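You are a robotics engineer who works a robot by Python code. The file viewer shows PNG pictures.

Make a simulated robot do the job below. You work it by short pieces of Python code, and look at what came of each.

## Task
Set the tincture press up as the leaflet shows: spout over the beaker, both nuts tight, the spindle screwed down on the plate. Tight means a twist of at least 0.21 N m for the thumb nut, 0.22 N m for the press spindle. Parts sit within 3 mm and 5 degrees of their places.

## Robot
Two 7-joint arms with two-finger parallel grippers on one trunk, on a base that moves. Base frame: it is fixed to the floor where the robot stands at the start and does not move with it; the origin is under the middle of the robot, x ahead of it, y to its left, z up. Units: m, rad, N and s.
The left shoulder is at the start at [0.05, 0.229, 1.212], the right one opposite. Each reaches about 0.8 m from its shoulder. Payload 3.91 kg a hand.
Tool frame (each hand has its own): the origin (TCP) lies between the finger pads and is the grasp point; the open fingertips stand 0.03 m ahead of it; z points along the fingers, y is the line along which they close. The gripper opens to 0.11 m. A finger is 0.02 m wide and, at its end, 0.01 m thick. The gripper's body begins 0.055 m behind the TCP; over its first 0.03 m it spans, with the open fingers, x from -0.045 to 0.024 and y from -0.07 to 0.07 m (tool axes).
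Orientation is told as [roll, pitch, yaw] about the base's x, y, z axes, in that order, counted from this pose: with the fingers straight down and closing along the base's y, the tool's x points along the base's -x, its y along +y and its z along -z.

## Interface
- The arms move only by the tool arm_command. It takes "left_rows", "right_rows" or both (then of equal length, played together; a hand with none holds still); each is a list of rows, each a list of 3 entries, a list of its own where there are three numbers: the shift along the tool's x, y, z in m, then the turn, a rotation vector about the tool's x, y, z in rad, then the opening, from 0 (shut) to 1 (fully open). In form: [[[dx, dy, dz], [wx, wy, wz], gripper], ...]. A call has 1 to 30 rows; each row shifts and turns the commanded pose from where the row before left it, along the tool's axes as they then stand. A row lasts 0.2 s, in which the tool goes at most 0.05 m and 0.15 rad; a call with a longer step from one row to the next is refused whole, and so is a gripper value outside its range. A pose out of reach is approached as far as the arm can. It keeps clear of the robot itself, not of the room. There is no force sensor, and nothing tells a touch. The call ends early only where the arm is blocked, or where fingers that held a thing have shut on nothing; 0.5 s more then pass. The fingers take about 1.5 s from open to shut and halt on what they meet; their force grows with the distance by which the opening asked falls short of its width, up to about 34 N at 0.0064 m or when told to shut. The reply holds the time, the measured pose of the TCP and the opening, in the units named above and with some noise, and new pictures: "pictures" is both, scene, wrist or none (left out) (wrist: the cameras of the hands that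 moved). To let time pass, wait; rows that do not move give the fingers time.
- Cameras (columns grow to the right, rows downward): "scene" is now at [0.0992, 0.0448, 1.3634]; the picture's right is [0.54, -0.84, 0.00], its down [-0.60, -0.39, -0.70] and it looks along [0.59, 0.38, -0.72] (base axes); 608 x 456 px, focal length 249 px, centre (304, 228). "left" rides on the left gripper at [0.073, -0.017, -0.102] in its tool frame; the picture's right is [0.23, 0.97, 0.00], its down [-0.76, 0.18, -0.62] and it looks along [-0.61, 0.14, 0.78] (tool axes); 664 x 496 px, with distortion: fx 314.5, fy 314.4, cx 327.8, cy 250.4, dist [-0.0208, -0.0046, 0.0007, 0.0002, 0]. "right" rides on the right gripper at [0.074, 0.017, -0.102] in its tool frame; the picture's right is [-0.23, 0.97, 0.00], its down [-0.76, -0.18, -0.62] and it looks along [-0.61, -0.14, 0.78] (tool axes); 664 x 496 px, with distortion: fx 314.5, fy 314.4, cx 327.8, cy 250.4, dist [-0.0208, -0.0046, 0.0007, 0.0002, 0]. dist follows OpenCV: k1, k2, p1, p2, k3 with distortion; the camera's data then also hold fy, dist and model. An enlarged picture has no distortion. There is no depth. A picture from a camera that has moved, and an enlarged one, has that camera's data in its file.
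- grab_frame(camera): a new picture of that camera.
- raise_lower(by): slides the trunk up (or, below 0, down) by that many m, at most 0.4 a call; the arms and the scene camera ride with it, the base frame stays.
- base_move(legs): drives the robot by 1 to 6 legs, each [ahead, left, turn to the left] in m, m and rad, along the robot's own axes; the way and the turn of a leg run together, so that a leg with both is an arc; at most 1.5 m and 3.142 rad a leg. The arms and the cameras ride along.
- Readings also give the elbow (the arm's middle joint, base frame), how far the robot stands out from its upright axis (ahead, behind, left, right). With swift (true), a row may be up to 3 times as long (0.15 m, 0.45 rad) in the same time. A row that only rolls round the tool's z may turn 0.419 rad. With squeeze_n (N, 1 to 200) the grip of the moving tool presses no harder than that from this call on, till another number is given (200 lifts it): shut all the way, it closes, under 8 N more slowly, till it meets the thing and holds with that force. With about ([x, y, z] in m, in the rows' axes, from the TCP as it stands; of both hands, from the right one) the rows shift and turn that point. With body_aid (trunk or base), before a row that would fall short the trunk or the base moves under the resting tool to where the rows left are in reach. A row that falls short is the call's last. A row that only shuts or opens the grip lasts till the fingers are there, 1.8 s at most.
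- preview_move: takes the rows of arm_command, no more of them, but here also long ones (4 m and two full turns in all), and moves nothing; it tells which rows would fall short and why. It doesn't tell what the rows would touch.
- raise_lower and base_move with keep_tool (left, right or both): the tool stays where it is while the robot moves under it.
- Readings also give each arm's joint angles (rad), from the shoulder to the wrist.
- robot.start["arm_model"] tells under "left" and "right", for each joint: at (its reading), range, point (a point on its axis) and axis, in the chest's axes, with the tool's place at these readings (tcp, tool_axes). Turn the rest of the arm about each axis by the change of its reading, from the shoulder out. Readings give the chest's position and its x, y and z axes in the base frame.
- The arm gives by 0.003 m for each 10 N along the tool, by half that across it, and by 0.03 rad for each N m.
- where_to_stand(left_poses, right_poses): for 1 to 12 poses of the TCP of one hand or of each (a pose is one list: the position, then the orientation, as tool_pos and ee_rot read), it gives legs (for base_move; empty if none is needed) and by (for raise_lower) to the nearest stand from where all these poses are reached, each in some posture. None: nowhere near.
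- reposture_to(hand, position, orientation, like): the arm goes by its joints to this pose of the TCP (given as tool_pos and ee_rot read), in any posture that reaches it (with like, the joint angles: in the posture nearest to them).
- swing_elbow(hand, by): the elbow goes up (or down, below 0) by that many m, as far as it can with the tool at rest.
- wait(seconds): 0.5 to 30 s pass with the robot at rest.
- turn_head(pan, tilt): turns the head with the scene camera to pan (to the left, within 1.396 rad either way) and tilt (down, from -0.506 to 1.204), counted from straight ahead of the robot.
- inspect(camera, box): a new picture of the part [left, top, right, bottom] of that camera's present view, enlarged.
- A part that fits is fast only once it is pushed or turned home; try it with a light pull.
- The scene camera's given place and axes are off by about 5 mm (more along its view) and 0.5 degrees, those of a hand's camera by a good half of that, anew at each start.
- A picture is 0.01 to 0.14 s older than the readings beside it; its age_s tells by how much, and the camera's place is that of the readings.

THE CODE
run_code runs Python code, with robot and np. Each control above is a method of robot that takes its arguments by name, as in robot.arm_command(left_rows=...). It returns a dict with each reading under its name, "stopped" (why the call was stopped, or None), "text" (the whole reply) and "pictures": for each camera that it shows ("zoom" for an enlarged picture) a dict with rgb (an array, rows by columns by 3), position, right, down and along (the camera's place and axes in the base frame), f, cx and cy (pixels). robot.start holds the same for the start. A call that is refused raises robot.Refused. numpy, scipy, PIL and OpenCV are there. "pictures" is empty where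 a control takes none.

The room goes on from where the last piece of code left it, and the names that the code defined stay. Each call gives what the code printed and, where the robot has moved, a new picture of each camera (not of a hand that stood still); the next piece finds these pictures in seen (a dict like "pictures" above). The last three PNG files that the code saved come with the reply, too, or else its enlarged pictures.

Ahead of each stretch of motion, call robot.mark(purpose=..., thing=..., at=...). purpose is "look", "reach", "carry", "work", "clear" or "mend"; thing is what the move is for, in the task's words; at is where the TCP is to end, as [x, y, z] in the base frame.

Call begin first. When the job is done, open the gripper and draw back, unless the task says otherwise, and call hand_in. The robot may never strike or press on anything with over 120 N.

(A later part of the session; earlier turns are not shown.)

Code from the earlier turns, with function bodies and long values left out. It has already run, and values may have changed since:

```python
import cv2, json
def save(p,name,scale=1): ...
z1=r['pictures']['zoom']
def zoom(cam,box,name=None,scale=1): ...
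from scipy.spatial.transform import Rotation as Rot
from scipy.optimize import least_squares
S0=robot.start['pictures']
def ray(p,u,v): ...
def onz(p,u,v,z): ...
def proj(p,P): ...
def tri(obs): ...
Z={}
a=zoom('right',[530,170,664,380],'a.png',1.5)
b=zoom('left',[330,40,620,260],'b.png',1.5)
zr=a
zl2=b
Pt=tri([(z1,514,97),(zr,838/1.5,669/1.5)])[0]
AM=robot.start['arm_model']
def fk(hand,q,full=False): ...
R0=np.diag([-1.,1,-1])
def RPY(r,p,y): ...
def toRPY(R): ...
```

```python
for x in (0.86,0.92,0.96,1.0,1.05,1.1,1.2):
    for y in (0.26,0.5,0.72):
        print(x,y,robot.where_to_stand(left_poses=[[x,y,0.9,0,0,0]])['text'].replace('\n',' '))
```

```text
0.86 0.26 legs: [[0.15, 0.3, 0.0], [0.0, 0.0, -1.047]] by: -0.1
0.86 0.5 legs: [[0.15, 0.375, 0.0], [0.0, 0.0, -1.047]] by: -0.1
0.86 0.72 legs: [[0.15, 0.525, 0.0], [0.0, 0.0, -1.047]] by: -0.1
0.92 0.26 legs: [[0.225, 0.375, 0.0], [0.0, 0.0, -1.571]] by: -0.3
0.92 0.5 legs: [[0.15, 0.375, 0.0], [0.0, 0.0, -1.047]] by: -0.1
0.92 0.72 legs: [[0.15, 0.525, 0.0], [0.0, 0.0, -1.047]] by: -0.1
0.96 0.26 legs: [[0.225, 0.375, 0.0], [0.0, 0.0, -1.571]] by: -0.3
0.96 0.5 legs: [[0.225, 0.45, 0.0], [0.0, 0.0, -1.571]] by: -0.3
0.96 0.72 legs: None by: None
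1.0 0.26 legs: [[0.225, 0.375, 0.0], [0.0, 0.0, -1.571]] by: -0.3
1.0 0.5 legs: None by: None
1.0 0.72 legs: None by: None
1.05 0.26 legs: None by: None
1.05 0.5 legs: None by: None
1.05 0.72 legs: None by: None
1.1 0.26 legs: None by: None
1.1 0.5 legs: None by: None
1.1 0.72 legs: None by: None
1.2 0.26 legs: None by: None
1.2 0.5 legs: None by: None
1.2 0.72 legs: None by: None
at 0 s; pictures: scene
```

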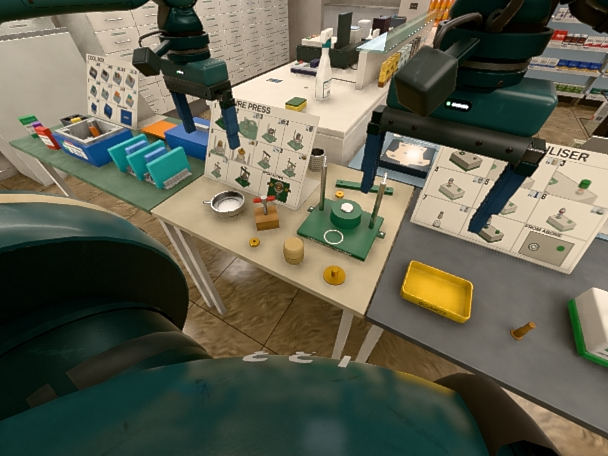

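```python
import time
def camnow(cam):
    return robot.grab_frame(camera=cam)['pictures'][cam]
def zat(cam,P,k=6,p=None):
    if p is None: p=camnow(cam)
    H,W=p['rgb'].shape[:2]
    u,v=proj(p,np.array(P,float))[0]
    w,h=W/k,H/k
    u0=min(max(u-w/2,0),W-w); v0=min(max(v-h/2,0),H-h)
    return zoom(cam,[int(round(u0)),int(round(v0)),int(round(u0+w)),int(round(v0+h))])
def mosaic(ps,name,cols=2,scale=1):
    ims=[p['rgb'] if isinstance(p,dict) else p for p in ps]
    H=max(i.shape[0] for i in ims);W=max(i.shape[1] for i in ims)
    rows=(len(ims)+cols-1)//cols
    M=np.zeros((rows*H,cols*W,3),np.uint8)
    for n,i in enumerate(ims): M[(n//cols)*H:(n//cols)*H+i.shape[0],(n%cols)*W:(n%cols)*W+i.shape[1]]=i
    save({'rgb':M},name,scale)
guess=dict(nut1=[.427,.427,.805],plate=[.459,.175,.81],bag=[.45,.30,.83],spindle=[.525,.459,.87],pan=[.52,.61,.81],ring=[.575,.24,.81],boss=[.665,.245,.87],tabR=[.67,.12,.80],tabL=[.655,.375,.8],nut2=[.79,.315,.80],postL=[.66,.33,1.02],postR=[.67,.16,1.02],barL=[.84,.34,.81],barR=[.88,.18,.81],basket=[.89,.495,.83])
t0=time.time()
V0={}
for n,P in guess.items():
    V0['scene',n]=zat('scene',P,6,S0['scene'])
for n in ['nut1','plate','bag','spindle','pan','ring','tabR','tabL','nut2']:
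    V0['left',n]=zat('left',guess[n],6,S0['left'])
for n in ['nut1','plate','bag','spindle','tabR','tabL']:
    V0['right',n]=zat('right',guess[n],6,S0['right'])
print(time.time()-t0)
mosaic([V0['scene',n] for n in ['postL','postR','boss','basket']],'a.png')
print(robot.grab_frame(camera='left')['text'])
```

```text
27.597556829452515
taken
at 0 s; pictures: a.png
```

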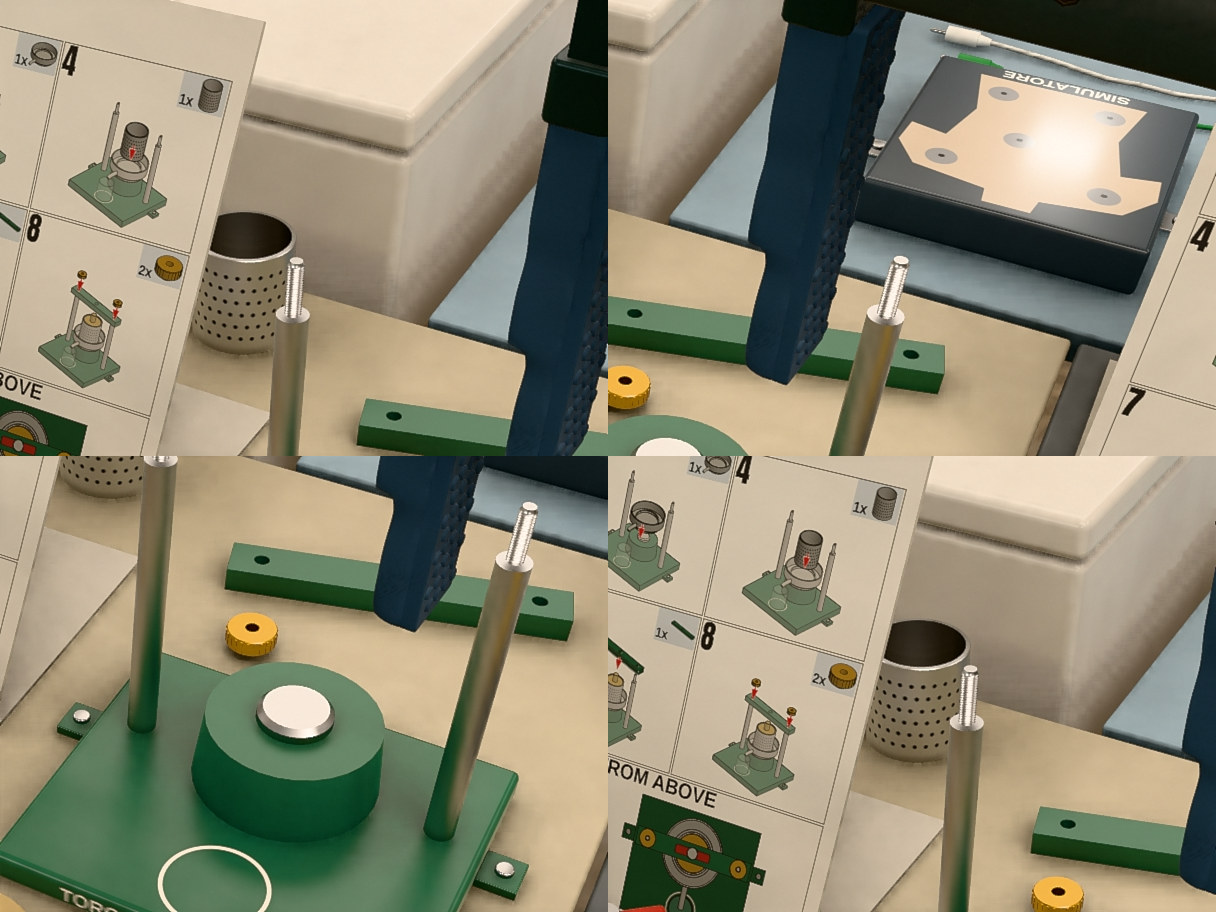

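```python
def crop(p,P,half=60,k=3):
    """virtual camera picture: crop around 3D point (or pixel), enlarged k times"""
    u,v=(proj(p,np.array(P,float))[0] if len(P)==3 else P)
    u0=int(round(u))-half; v0=int(round(v))-half
    M=np.array([[k,0,-k*u0+(k-1)/2],[0,k,-k*v0+(k-1)/2]],float)
    q=dict(p); q['rgb']=cv2.warpAffine(p['rgb'].astype(np.uint8),M,(int(2*half*k),int(2*half*k)),flags=cv2.INTER_CUBIC)
    q['f']=p['f']*k; q['cx']=(p['cx']-u0)*k; q['cy']=(p['cy']-v0)*k
    if 'fy' in q: q['fy']=p['fy']*k
    return q
keys=[('scene','nut1'),('left','nut1'),('right','nut1'),('scene','tabL'),('left','tabL'),('right','tabL'),('scene','tabR'),('left','tabR'),('right','tabR')]
C0={k:crop(V0[k],guess[k[1]],100,2) for k in keys}
mosaic([C0[k] for k in keys],'a.png',3)
```

```text
at 0 s; pictures: a.png
```

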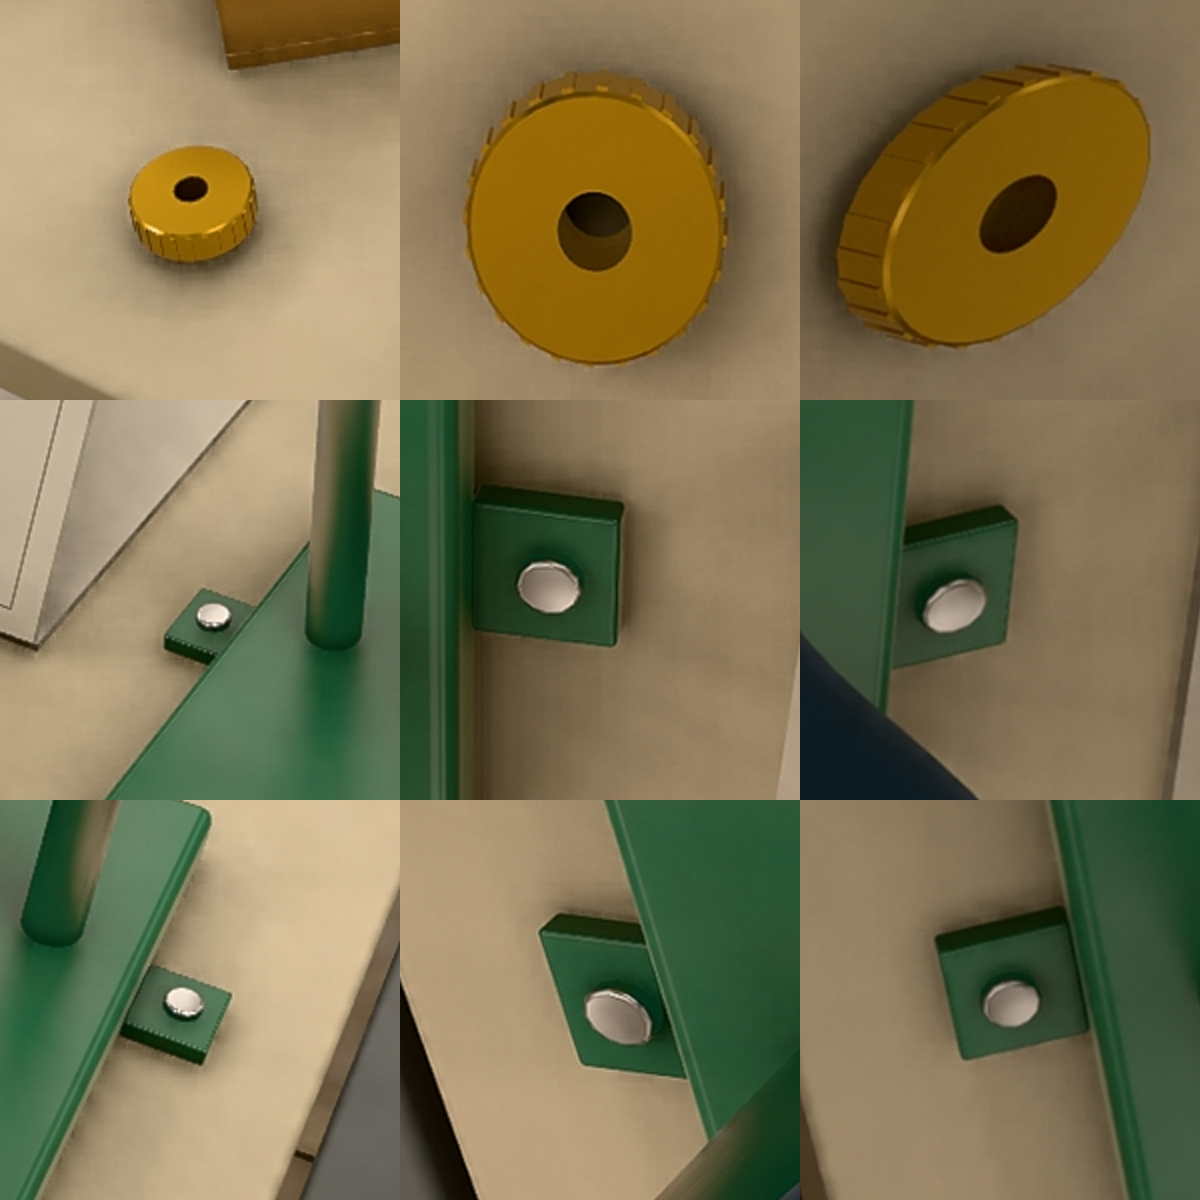

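```python
OBS=[]
def addobs(view,cam,name,p,u,v):
    global OBS
    OBS=[o for o in OBS if not(o['view']==view and o['cam']==cam and o['name']==name)]
    o,d=ray(p,u,v); Rc=np.stack([p['right'],p['down'],p['along']],1)
    dc=np.linalg.solve(Rc,d)
    OBS.append(dict(view=view,cam=cam,name=name,o=o,R=Rot.from_matrix(Rc).as_matrix(),d=dc/np.linalg.norm(dc)))
px=[(191,188.5),(595,231.5),(1018.5,214),(213,615),(548.5,588),(954,606),(184,1001),(617,1018),(1012,1004)]
for k,(u,v) in zip(keys,px): addobs(0,k[0],k[1],C0[k],u%400,v%400)
def triobs(name,cal=None):
    A=np.zeros((3,3));b=np.zeros(3);L=[]
    for ob in OBS:
        if ob['name']!=name: continue
        o,d=ob['o'],ob['R']@ob['d']
        M=np.eye(3)-np.outer(d,d);A+=M;b+=M@o;L.append((o,M))
    X=np.linalg.solve(A,b); return X,[round(float(np.linalg.norm(M@(X-o))),4) for o,M in L]
for n in ('nut1','tabL','tabR'): print(n,triobs(n))
guess['spindle']=[.525,.459,.885]; guess['plate']=[.459,.175,.815]; guess['bag']=[.45,.3016,.84]
keys=[(c,n) for n in ('plate','spindle') for c in('scene','left','right')]+[('scene','nut2'),('left','nut2'),('scene','boss')]
C0.update({k:crop(V0[k],guess[k[1]],100,2) for k in keys})
mosaic([C0[k] for k in keys],'a.png',3)
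```

```text
nut1 (array([0.4281, 0.4278, 0.8087]), [0.0019, 0.0016, 0.0006])
tabL (array([0.6531, 0.3679, 0.8006]), [0.0019, 0.0011, 0.0009])
tabR (array([0.6714, 0.1227, 0.7992]), [0.0024, 0.0017, 0.0008])
at 0 s; pictures: a.png
```

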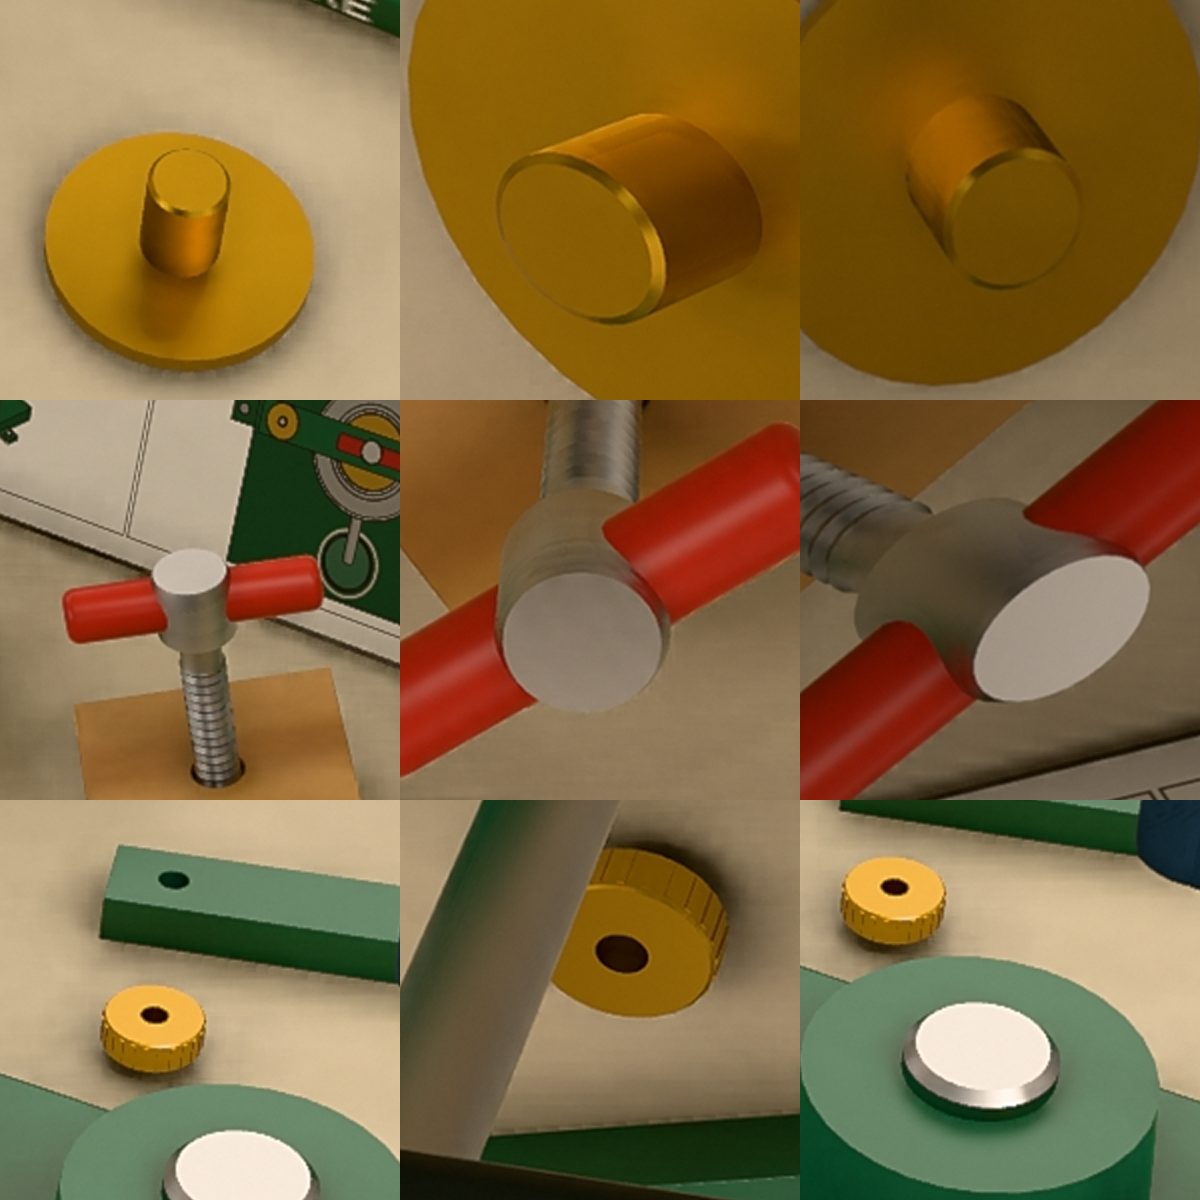

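```python
px=[(189,179.5),(575.5,238),(1017,223.5),(190,571),(583,643),(1061,628.5),(154.5,1015),(622,953.5),(983,1045.5)]
for k,(u,v) in zip(keys,px): addobs(0,k[0],k[1],C0[k],u%400,v%400)
addobs(0,'scene','postL',V0['scene','postL'],296.5,260.5)
addobs(0,'scene','postR',V0['scene','postR'],901.5-608,260)
addobs(0,'scene','barL',V0['scene','boss'],261.5,560-456)
addobs(0,'scene','barR',V0['scene','boss'],540,601.5-456)
for n in ('plate','spindle','nut2'): print(n,triobs(n))
print('bar',onz(V0['scene','boss'],261.5,104,.807),onz(V0['scene','boss'],540,145.5,.807))
ST=dict(robot.start)
def upd(r):
    global ST
    for k,v in r.items():
        if k not in('pictures',): ST[k]=v
    return r
def legto(x,y,h):
    x0,y0,h0=ST['robot x, y, heading']; th=h-h0
    c=np.array([x-x0,y-y0]); a=-(h0+th/2)
    v=np.array([[np.cos(a),-np.sin(a)],[np.sin(a),np.cos(a)]])@c
    if abs(th)>1e-6: v*=th/(2*np.sin(th/2))
    return [float(v[0]),float(v[1]),float(th)]
leg=legto(0.15,0.44,-1.0); print(leg)
robot.mark(purpose='reach',thing='beaker',at=[0.728,0.354,1.17])
r=upd(robot.base_move(legs=[leg])); print(r['text'])
```

```text
plate (array([0.4599, 0.1765, 0.8221]), [0.0023, 0.0018, 0.001])
spindle (array([0.5237, 0.4577, 0.8965]), [0.0013, 0.0009, 0.0004])
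nut2 (array([0.7697, 0.3202, 0.8068]), [0.0013, 0.0013])
bar [0.832  0.3462 0.807 ] [0.8853 0.1836 0.807 ]
[-0.08147428694073766, 0.47949971635444666, -0.999]
t: 4.8
left_tool_pos: [0.7301, 0.3766, 1.1706]
left_ee_rot: [0.0, 0.001, -0.974]
left_gripper_width: 0.1097
left_joint angles: [-0.159, 2.03, 0.269, 1.742, 2.032, -1.576, 0.272]
left_elbow: [0.6178, 0.6564, 1.3476]
right_tool_pos: [0.3877, 0.1874, 1.2085]
right_ee_rot: [0.0, -0.001, -0.973]
right_gripper_width: 0.1096
right_joint angles: [1.826, 0.063, -1.237, 1.613, -1.286, 1.897, -1.501]
right_elbow: [0.1538, 0.0268, 1.2968]
trunk travel left (down, up): [-0.432, 0.071]
robot x, y, heading: [0.1479, 0.4437, -0.975]
stands out: [0.431, 0.295, 0.572, 0.295]
chest position: [0.1473, 0.447, 1.2135]
chest axes: [[0.5625, -0.8268, -0.0002], [0.8268, 0.5625, 0.0002], [0.0, -0.0003, 1.0]]
head pan, tilt: [0.571, 0.801]
at 5 s; pictures: scene, right, left
```

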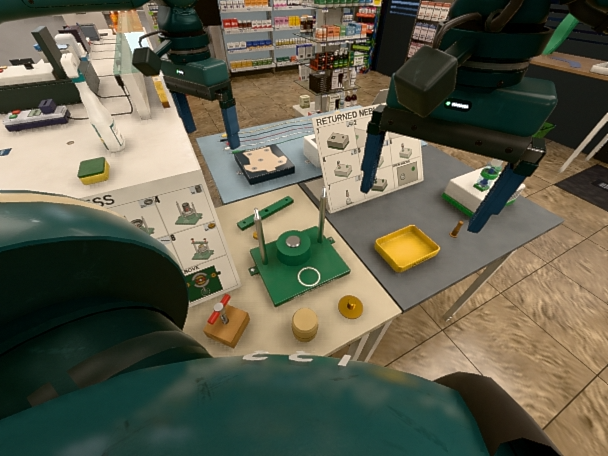

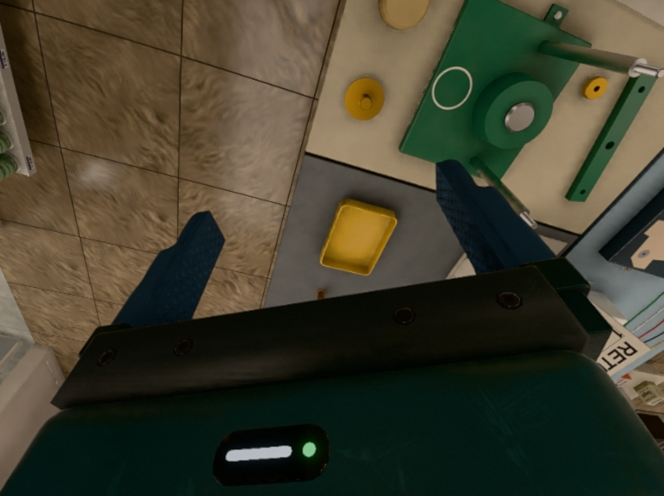

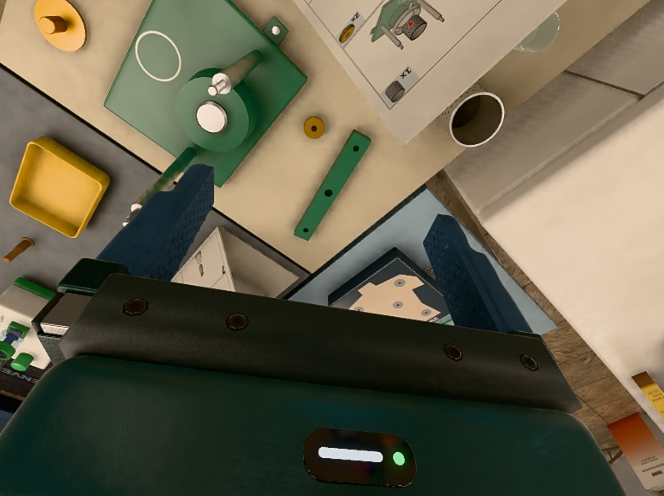

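```python
S1=dict(seen)
print(onz(S1['left'],538,30,.84),onz(S1['left'],477,120,.875))
guess['beaker']=list(onz(S1['left'],538,30,.84)); guess['basket']=list(onz(S1['left'],477,120,.875))
guess.update(nut2=[.77,.32,.806],barL=[.832,.346,.807],barR=[.885,.184,.807],barC=[.8585,.265,.807],tabL=[.653,.368,.80],tabR=[.671,.123,.80],postL=[.656,.33,1.0],postR=[.669,.16,1.0],boss=[.662,.245,.872],plate=[.46,.1765,.82],spindle=[.5237,.4577,.89])
V1={}
for n in ['plate','bag','spindle','ring','boss','tabR','tabL','nut2','postL','postR','barC']: V1['scene',n]=zat('scene',guess[n],6,S1['scene'])
for n in ['plate','ring','boss','tabL','nut2','postL','postR','barL','barR','barC','basket','beaker']: V1['left',n]=zat('left',guess[n],6,S1['left'])
for n in ['plate','ring','boss','tabL','nut2','postL','postR','barL','barR','barC']: V1['right',n]=zat('right',guess[n],6,S1['right'])
mosaic([V1['left',n] for n in ['beaker','basket','boss','ring']],'a.png')
```

```text
[0.8527 0.5892 0.84  ] [0.8802 0.4845 0.875 ]
at 5 s; pictures: a.png
```

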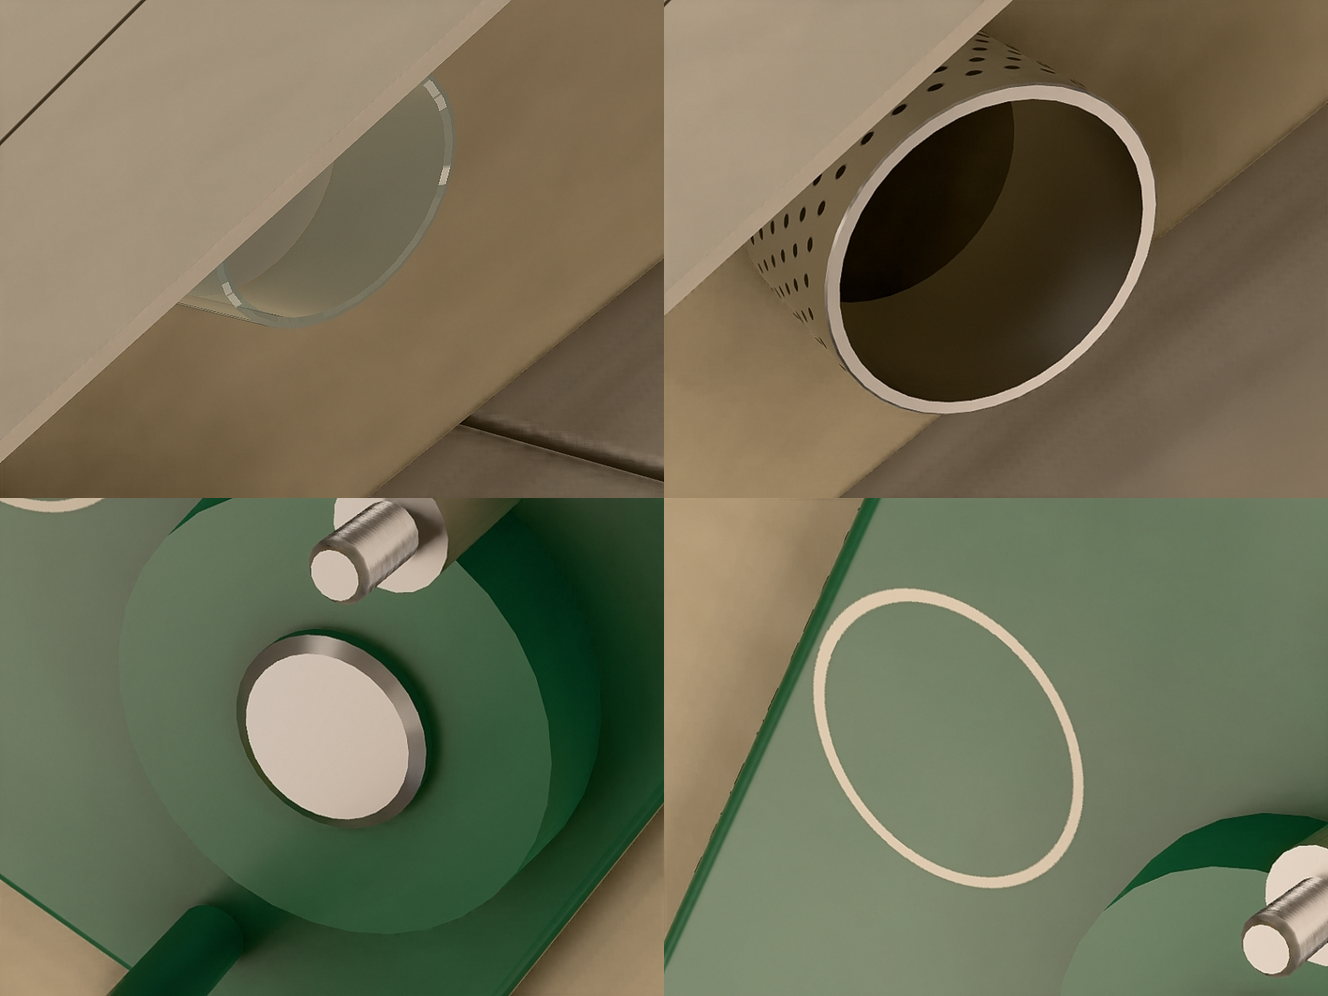

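```python
C1={}
KA=[('scene',n) for n in ['plate','spindle','boss','tabR','tabL','postL','postR']]+[('scene','barL'),('scene','barR')]
KB=[('left',n) for n in ['plate','barC','boss','nut2','tabL','postL','postR','barL','barR']]
KC=[('right',n) for n in ['plate','barC','boss','nut2','tabL','postL','postR','barL','barR']]
for K,f in((KA,'a.png'),(KB,'b.png'),(KC,'c.png')):
    for k in K:
        src=V1[k] if k in V1 else V1[k[0],'barC']
        C1[k]=crop(src,guess[k[1]],100,2)
    mosaic([C1[k] for k in K],f,3)
```

```text
at 5 s; pictures: a.png, b.png, c.png
```

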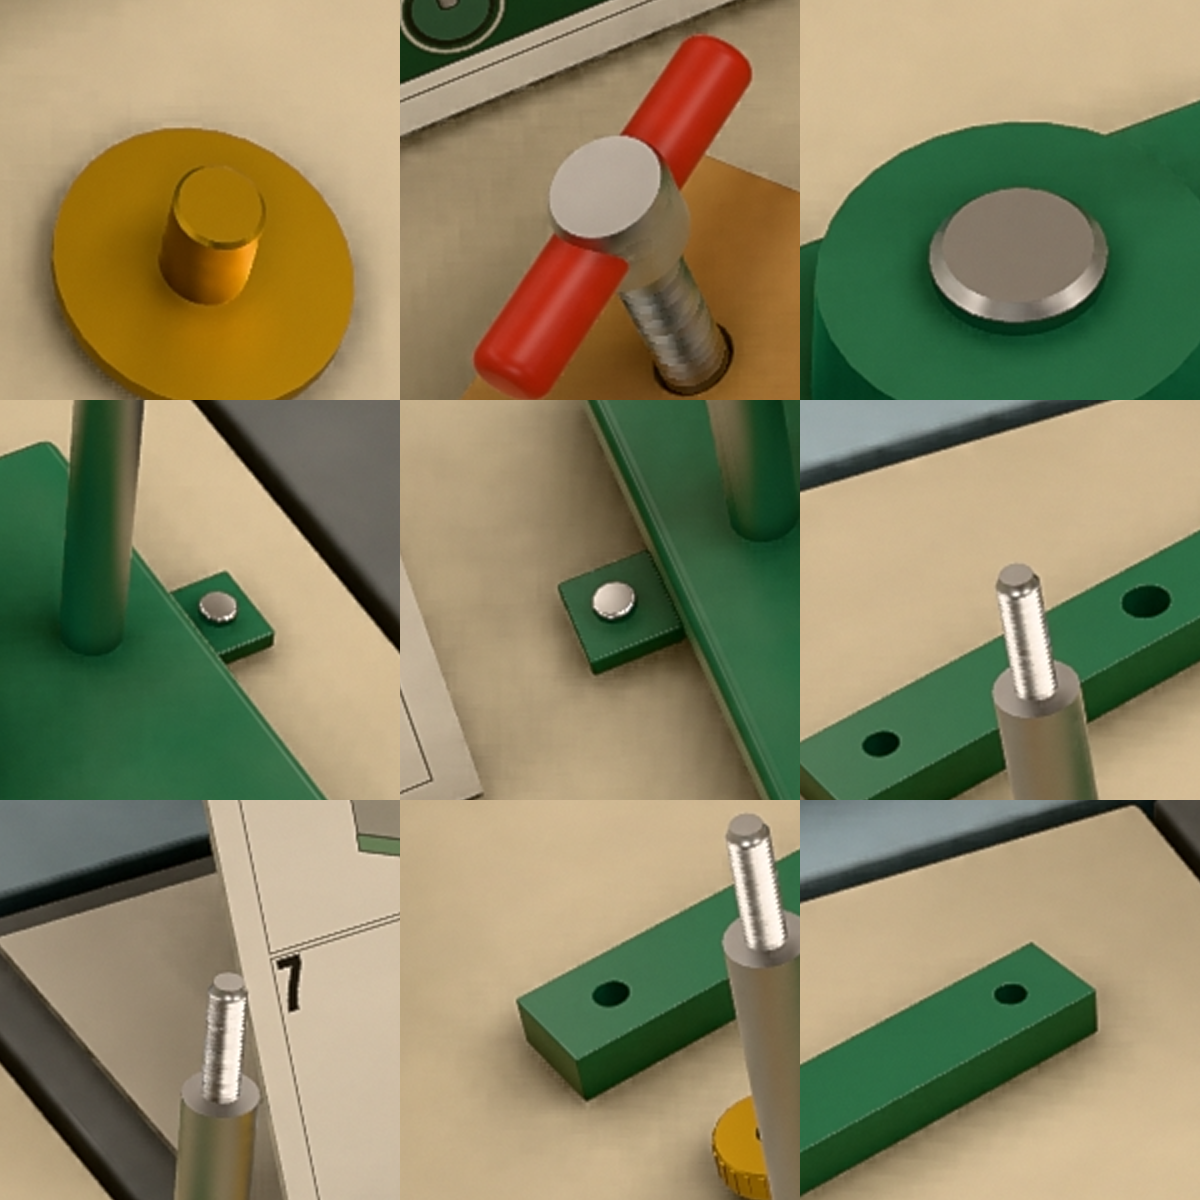

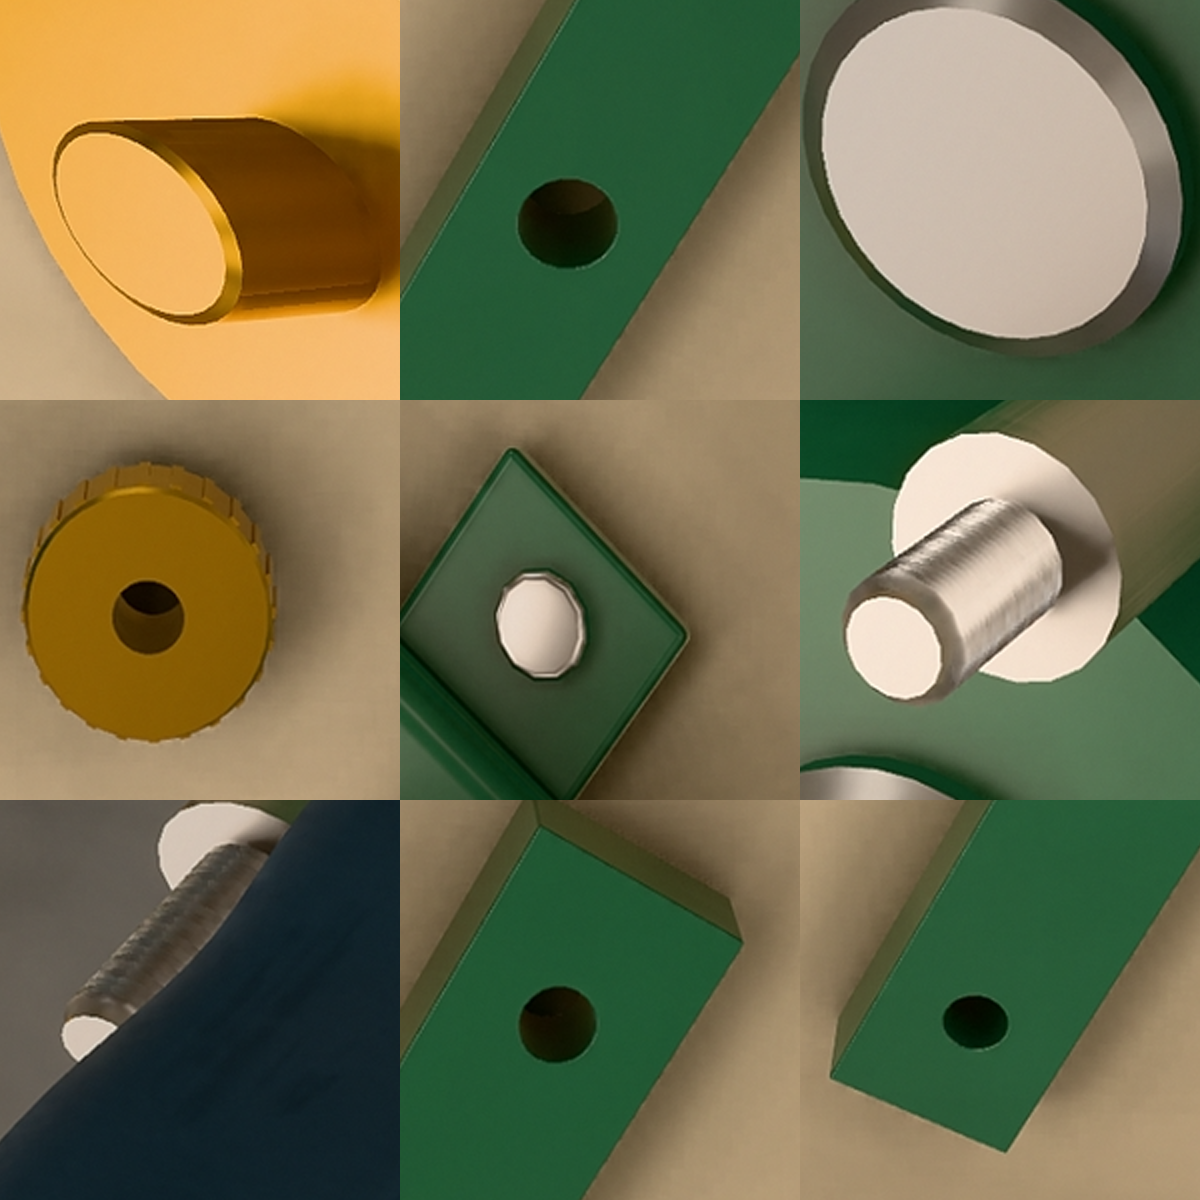

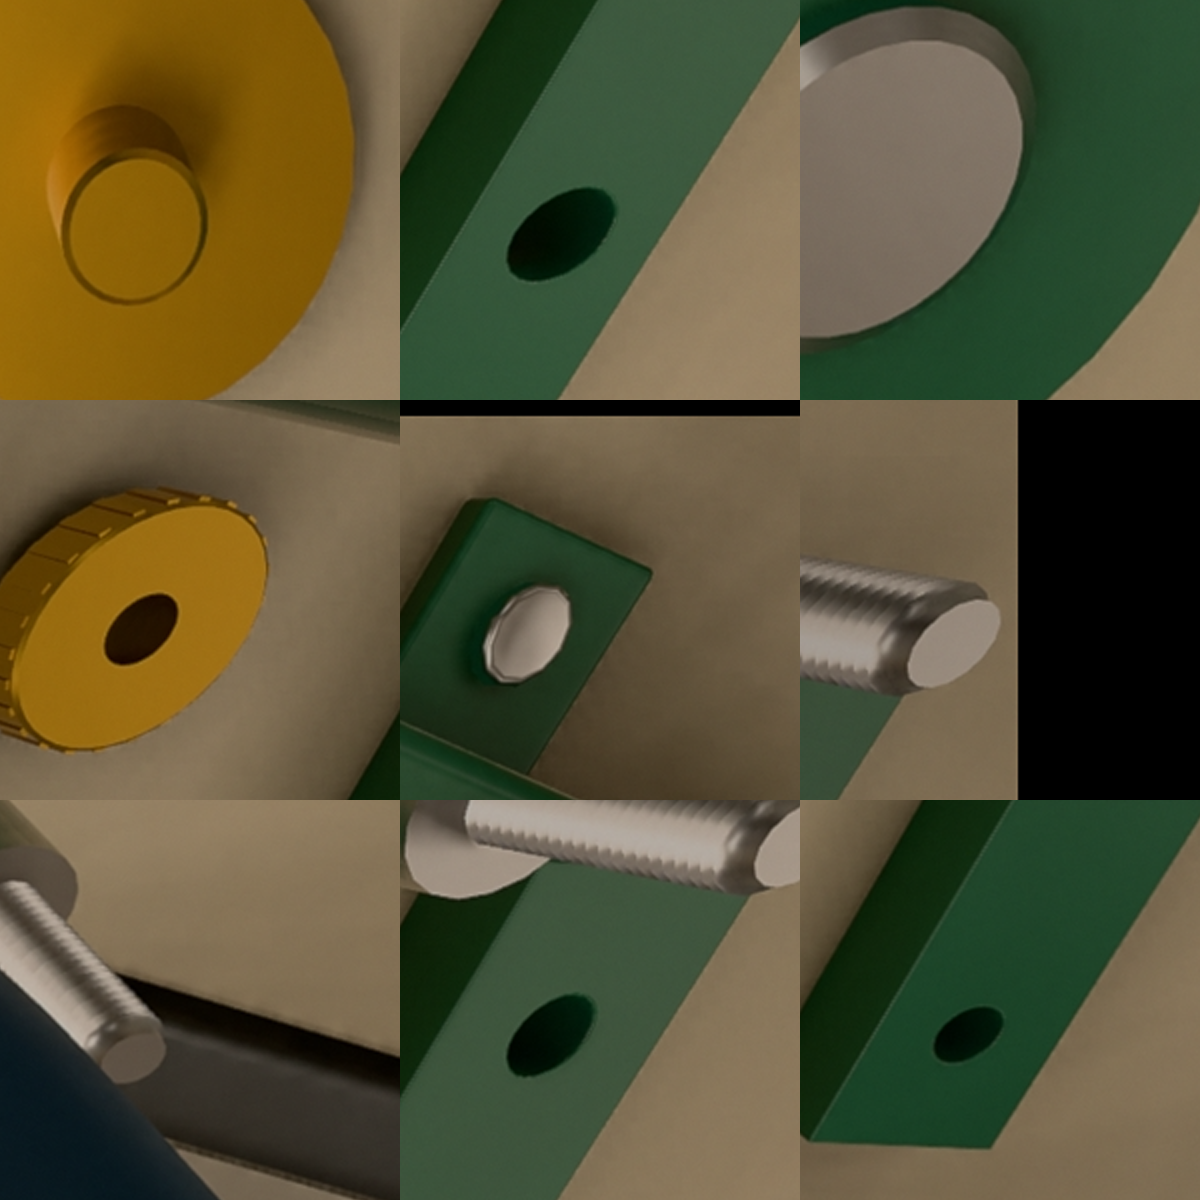

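```python
from scipy.ndimage import map_coordinates, gaussian_filter
def circ(C,r,n=72,a0=0,a1=2*np.pi):
    a=np.linspace(a0,a1,n,endpoint=False); return np.array(C)+r*np.stack([np.cos(a),np.sin(a),0*a],1)
def fitcircle(p,C,r,w=5,n=90,fixr=False,a0=0,a1=2*np.pi,it=2,sign=0):
    """horizontal circle at height C[2]; edge search +-w px along the image normal"""
    C=np.array(C,float); img=p['rgb'].astype(float)
    for k in range(it):
        P=circ(C,r,n,a0,a1); uv=proj(p,P)
        a=np.linspace(a0,a1,n,endpoint=False); T=np.stack([-np.sin(a),np.cos(a),0*a],1)
        t=proj(p,P+1e-5*T)-uv; t/=np.linalg.norm(t,axis=1)[:,None]; nr=np.stack([t[:,1],-t[:,0]],1)
        nr*=np.sign(np.sum(nr*(uv-proj(p,C)),1))[:,None]
        s=np.arange(-w,w+.01,.25); X=uv[:,None,:]+s[None,:,None]*nr[:,None,:]
        v=np.stack([map_coordinates(img[...,c],[X[...,1]-.5,X[...,0]-.5],order=1,mode='nearest') for c in range(3)],-1)
        g=gaussian_filter(v,(0,3,0),order=(0,1,0),mode='nearest')
        g=np.linalg.norm(g,axis=2) if sign==0 else sign*g.sum(2)
        j=g.argmax(1); ok=(j>1)&(j<len(s)-2)&(uv[:,0]>2)&(uv[:,1]>2)&(uv[:,0]<img.shape[1]-2)&(uv[:,1]<img.shape[0]-2)
        E=X[np.arange(n),j]
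        def res(x):
            rr=r if fixr else x[2]
            return np.sum((proj(p,circ([x[0],x[1],C[2]],rr,n,a0,a1))-E)*nr,1)[ok]
        o=least_squares(res,[C[0],C[1],r],loss='cauchy',f_scale=.7,x_scale=1e-3)
        C[:2]=o.x[:2]; r=r if fixr else o.x[2]; w=max(3,w/2)
    return C,r,float(np.sum(np.abs(o.fun)<1.2))/n
def draw(p,curves,col=(255,0,255)):
    im=np.ascontiguousarray((p['rgb']).astype(np.uint8)).copy()
    for P in curves:
        for u,v in proj(p,P):
            if abs(u)<5000 and abs(v)<5000: cv2.circle(im,(int(round((u-.5)*16)),int(round((v-.5)*16))),12,col,-1,cv2.LINE_AA,4)
    q=dict(p);q['rgb']=im;return q
rad=dict(plate=.008,spindle=.009,boss=.015,postL=.003,postR=.003,barL=.0047,barR=.0047,barC=.0063,nut1=.0043,nut2=.0043)
pxA=[(219.5,203),(605.5,187),(1019,241),(217.5,605),(613,599.5),(1015.5,576),(228,982),(611,993.5),(1010.5,994)]
pxB=[(142,223),(568,223),(984,173),(149,617.5),(539.5,627),(894,647),(93,1043),(557.5,1024),(975.5,1021.5)]
pxC=[(135.5,229.5),(561,234),(880,189),(141.5,629),(530,634),(953.5,643.5),(134,1057),(551,1035.5),(968.5,1035)]
for K,PX in((KA,pxA),(KB,pxB),(KC,pxC)):
    for k,(u,v) in zip(K,PX): addobs(1,k[0],k[1],C1[k],u%400,v%400)
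addobs(1,'scene','barC',C1['scene','postL'],1146-800,601-400)
names=sorted(set(o['name'] for o in OBS))
W={n:triobs(n)[0] for n in names}
# refine
for o in list(OBS):
    n=o['name']
    if n not in rad: continue
    V=(V0,V1)[o['view']]; p=V.get((o['cam'],n),V.get((o['cam'],'barC')))
    d=o['R']@o['d']; C=o['o']+d*(W[n][2]-o['o'][2])/d[2]
    C2,r2,q=fitcircle(p,C,rad[n],w=4)
    print(o['view'],o['cam'],n,np.round((C2-C)[:2]*1e3,2),round(r2*1e3,2),round(q,2))
    if q>.75: addobs(o['view'],o['cam'],n,p,*proj(p,C2)[0])
for c in('scene','left','right'): print(c,set(tuple(p['position']) for k,p in V1.items() if k[0]==c),S1[c]['position'])
```

```text
0 scene nut1 [-0.24 -0.17] 4.14 1.0
0 left nut1 [ 0.07 -0.  ] 4.34 1.0
0 right nut1 [ 0.04 -0.03] 4.34 1.0
0 scene plate [-0.31 -0.31] 7.93 0.86
0 left plate [ 0.47 -0.28] 8.23 0.81
0 right plate [-0.2  -0.19] 8.01 0.96
0 scene spindle [-0.29 -0.07] 9.12 0.93
0 left spindle [ 0.09 -0.11] 8.98 1.0
0 right spindle [0.15 0.08] 9.1 1.0
0 scene nut2 [-0.12 -0.13] 4.01 1.0
0 left nut2 [ 0.17 -0.  ] 4.29 1.0
0 scene boss [-0.16 -0.09] 17.07 1.0
0 scene postL [-0.19 -0.14] 3.08 0.97
0 scene postR [-0.14  0.09] 3.08 0.98
0 scene barL [ 0.05 -0.24] 4.72 1.0
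0 scene barR [0.16 0.02] 4.73 1.0
1 scene plate [-0.37  0.05] 7.99 0.7
1 scene spindle [0.15 0.01] 9.09 1.0
1 scene boss [-0.8   0.49] 16.97 1.0
1 scene postL [ 0.34 -0.19] 3.04 0.88
1 scene postR [-0.12 -0.28] 3.1 0.86
1 scene barL [-0.24  0.04] 4.78 1.0
1 scene barR [-0.18 -0.03] 4.67 1.0
1 left plate [ 0.04 -0.2 ] 7.98 0.97
1 left barC [ 0.06 -0.14] 6.85 1.0
1 left boss [-0.1   0.22] 14.93 0.48
1 left nut2 [-0.03 -0.1 ] 4.33 1.0
1 left postL [ 0.04 -0.05] 3.01 1.0
1 left postR [0.3  0.28] 2.87 0.8
1 left barL [ 0.1  -0.09] 4.85 1.0
1 left barR [ 0.1 -0.1] 4.82 1.0
1 right plate [-0.   -0.04] 8.03 1.0
1 right barC [ 0.16 -0.06] 6.92 1.0
1 right boss [0.58 0.22] 15.47 0.57
1 right nut2 [ 0.08 -0.03] 4.3 1.0
1 right postL [0.09 0.03] 3.03 1.0
1 right postR [ 0.16 -0.13] 3.01 0.94
1 right barL [ 0.01 -0.03] 4.92 1.0
1 right barR [-0.03  0.06] 4.84 1.0
1 scene barC [-0.34  0.04] 6.71 1.0
scene {(np.float64(0.2408), np.float64(0.3895), np.float64(1.3634))} [0.2408 0.3895 1.3634]
left {(np.float64(0.6747), np.float64(0.4266), np.float64(1.2711))} [0.6747 0.4266 1.2711]
right {(np.float64(0.3606), np.float64(0.2595), np.float64(1.3106))} [0.3606 0.2595 1.3106]
at 5 s; pictures: none, as the robot has not moved
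```

```python
rad.update(boss=.017,barC=.0069,barL=.00485,barR=.00485)
def fitobs(view,cam,n,p,C,r,w=5,minq=.7,**kw):
    C2,r2,q=fitcircle(p,C,r,w=w,**kw); print(view,cam,n,C2,round(r2*1e3,2),round(q,2))
    if q>=minq: addobs(view,cam,n,p,*proj(p,C2)[0])
    return C2,r2
for o in list(OBS):
    if o['name']=='boss':
        d=o['R']@o['d']; C=o['o']+d*(W['boss'][2]-o['o'][2])/d[2]
        fitobs(o['view'],o['cam'],'boss',(V0,V1)[o['view']][o['cam'],'boss'],C,.017,6)
def ringfit(p,z=.805):
    im=p['rgb'].astype(float); H,Wd=im.shape[:2]
    vv,uu=np.mgrid[:H,:Wd]; d=np.array(p['along'])+((uu+.5-p['cx'])/p['f'])[...,None]*p['right']+((vv+.5-p['cy'])/p['f'])[...,None]*p['down']
    P=p['position']+d*((z-p['position'][2])/d[...,2])[...,None]
    m=(np.linalg.norm(P[...,:2]-[.575,.239],axis=2)<.037)&(im[...,0]>0.85*np.percentile(im[...,0][np.linalg.norm(P[...,:2]-[.575,.239],axis=2)<.03],98))
    Q=P[m][:,:2]; o=least_squares(lambda x:np.linalg.norm(Q-x[:2],axis=1)-x[2],[.575,.239,.028],loss='cauchy',f_scale=.001)
    return np.array([*o.x[:2],z]),o.x[2],len(Q)
for v,c in((0,'scene'),(1,'scene'),(1,'left'),(1,'right')):
    p=(V0,V1)[v][c,'ring']; C,rr,n=ringfit(p); print(v,c,C,rr,n); addobs(v,c,'ring',p,*proj(p,C)[0])
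CAL={c:np.zeros(6) for c in('scene','left','right')}
def bundle(sv=(0.00015,0.0003),verbose=True):
    global CAL,W,VOFF
    names=sorted(n for n in set(o['name'] for o in OBS) if sum(o['name']==n for o in OBS)>1)
    obs=[o for o in OBS if o['name'] in names]
    views=sorted(set((str(o['view']),o['cam']) for o in obs)); cams=['scene','left','right']
    x0=np.concatenate([np.zeros(18+6*len(views))]+[triobs(n)[0] for n in names]); n0=18+6*len(views)
    ci=np.array([cams.index(o['cam']) for o in obs]); vi=np.array([views.index((str(o['view']),o['cam'])) for o in obs]); ni=np.array([names.index(o['name']) for o in obs])
    O=np.array([o['o'] for o in obs]);Rr=np.array([o['R'] for o in obs]);D=np.array([o['d'] for o in obs])
    sig=np.array([(0.0005 if o['name'].startswith('tab') else 0.00025) for o in obs])
    def parts(x):
        c=x[:18].reshape(3,6);v=x[18:n0].reshape(-1,6);X=x[n0:].reshape(-1,3)
        e=c[ci]+v[vi]
        pc=np.einsum('nji,nj->ni',Rr,X[ni]-O)-e[:,:3]
        pc=Rot.from_rotvec(-e[:,3:]).apply(pc)
        return c,v,X,(pc/np.linalg.norm(pc,axis=1)[:,None]-D)
    def res(x):
        c,v,X,e=parts(x)
        pr=c/np.array([[.004,.004,.006,.006,.006,.006],[.002,.002,.0035,.0035,.0035,.0035],[.002,.002,.0035,.0035,.0035,.0035]])
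        g=lambda n:X[names.index(n)]
        ex=[(g(a)[2]-g(b)[2])/2e-4 for a,b in(('tabL','tabR'),('postL','postR'),('nut1','nut2'),('barL','barR'),('barL','barC'))]
        ex+=list(((g('postL')+g('postR'))/2-g('boss'))[:2]/1e-4)
        return np.concatenate([(e/sig[:,None]).ravel(),pr.ravel(),(v/np.repeat(sv,3)).ravel(),ex])
    o=least_squares(res,x0,x_scale=1e-3,loss='soft_l1',f_scale=2)
    c,v,X,e=parts(o.x); cov=np.linalg.inv(o.jac.T@o.jac); sd=np.sqrt(np.diag(cov))
    CAL={k:c[i] for i,k in enumerate(cams)}; VOFF={k:v[i] for i,k in enumerate(views)}
    for i,n in enumerate(names): W[n]=X[i]
    if verbose:
        print('cost',o.cost,'nobs',len(obs),'rms mrad',1e3*np.sqrt((e**2).sum(1).mean()))
        for i,k in enumerate(cams): print(k,np.round(c[i]*1e3,1),np.round(sd[6*i:6*i+6]*1e3,1))
        for i,n in enumerate(names): print(n,X[i],np.round(sd[n0+3*i:n0+3*i+3]*1e3,1))
        for ob,ee in zip(obs,e):
            if np.linalg.norm(ee)>8e-4: print('  big',ob['view'],ob['cam'],ob['name'],np.round(ee*1e3,2))
bundle()
```

```text
1 left boss [0.6592 0.2408 0.8609] 16.94 1.0
1 right boss [0.6543 0.2397 0.8609] 17.04 0.99
0 scene boss [0.6564 0.2445 0.8609] 17.07 1.0
1 scene boss [0.6571 0.2429 0.8609] 17.01 0.99
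0 scene [0.5719 0.2415 0.805 ] 0.02732324561892726 1058
1 scene [0.5699 0.2347 0.805 ] 0.027378513559895307 1620
1 left [0.5656 0.2307 0.805 ] 0.027271518854948964 6365
1 right [0.5657 0.2328 0.805 ] 0.02737652184812021 4937
cost 33.54551639623262 nobs 54 rms mrad 0.18115646773816194
scene [-0.9  1.3 -0.9  2.5  0.9 -3.8] [1.2 1.6 2.4 0.9 1.7 1.7]
left [-1.3 -2.7 -6.8 -0.8  0.4  2.8] [1.8 1.4 1.9 0.7 1.6 1.9]
right [ 3.9 -0.5 -3.   3.1 -2.8 -1.7] [0.7 1.3 2.  0.7 1.6 1.9]
barC [0.8517 0.2636 0.8147] [1.8 1.3 2.8]
barL [0.8248 0.3439 0.8147] [1.7 1.5 2.8]
barR [0.8786 0.1834 0.8147] [1.9 1.1 2.8]
boss [0.654  0.2442 0.8648] [0.9 0.9 2.6]
nut1 [0.4232 0.4256 0.8141] [0.9 1.7 2.8]
nut2 [0.7615 0.3182 0.814 ] [1.4 1.4 2.8]
plate [0.454  0.1764 0.8293] [0.4 0.5 2.7]
postL [0.6482 0.3286 1.0113] [0.9 1.3 2.2]
postR [0.6598 0.1598 1.0113] [0.8 0.6 2.2]
ring [0.5625 0.238  0.8174] [0.5 0.8 2.8]
spindle [0.518  0.4551 0.9014] [0.9 1.8 2.5]
tabL [0.6455 0.3656 0.8077] [1.  1.5 2.8]
tabR [0.6623 0.1233 0.8077] [0.9 0.5 2.8]
at 5 s; pictures: none, as the robot has not moved
```

```python
def tool(h,st=None):
    st=st or ST
    return np.array(st[h+'_tool_pos']),RPY(*st[h+'_ee_rot'])
for st,S in((robot.start,S0),(ST,S1)):
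    for h in('left','right'):
        P,R=tool(h,st);p=S[h]
        Pf,Rf=fk(h,st[h+'_joint angles'])
        print(h,R.T@(p['position']-P),R.T@p['right'],R.T@p['down'],R.T@p['along'])
F={}
for h in('left','right'):
    P,R=tool(h)
    for sg in(-1,1): F[h,sg]=zat(h,P+R@np.array([0,sg*.056,.027]),5,S1[h])
out=[]
for (h,sg),p in F.items():
    P,R=tool(h)
    pts=np.array([[x,sg*.0549,z] for x in(-.01,0,.01) for z in (.03,.02,.01)])
    out.append(draw(p,[P+pts@R.T]))
mosaic(out,'a.png')
```

```text
left [ 0.0723 -0.0164 -0.1016] [ 0.227   0.9738 -0.    ] [-0.7624  0.1777 -0.6221] [-0.6059  0.1413  0.7829]
right [ 0.0731  0.0186 -0.1024] [-0.2264  0.974  -0.0011] [-0.7618 -0.1778 -0.623 ] [-0.607  -0.1402  0.7823]
left [ 0.0726 -0.0177 -0.1004] [0.2274 0.9738 0.0003] [-0.7615  0.1779 -0.6234] [-0.6071  0.1415  0.7819]
right [ 0.0747  0.0182 -0.1022] [-0.2284  0.9735  0.0012] [-0.7627 -0.1781 -0.6216] [-0.605  -0.143   0.7834]
at 5 s; pictures: a.png
```

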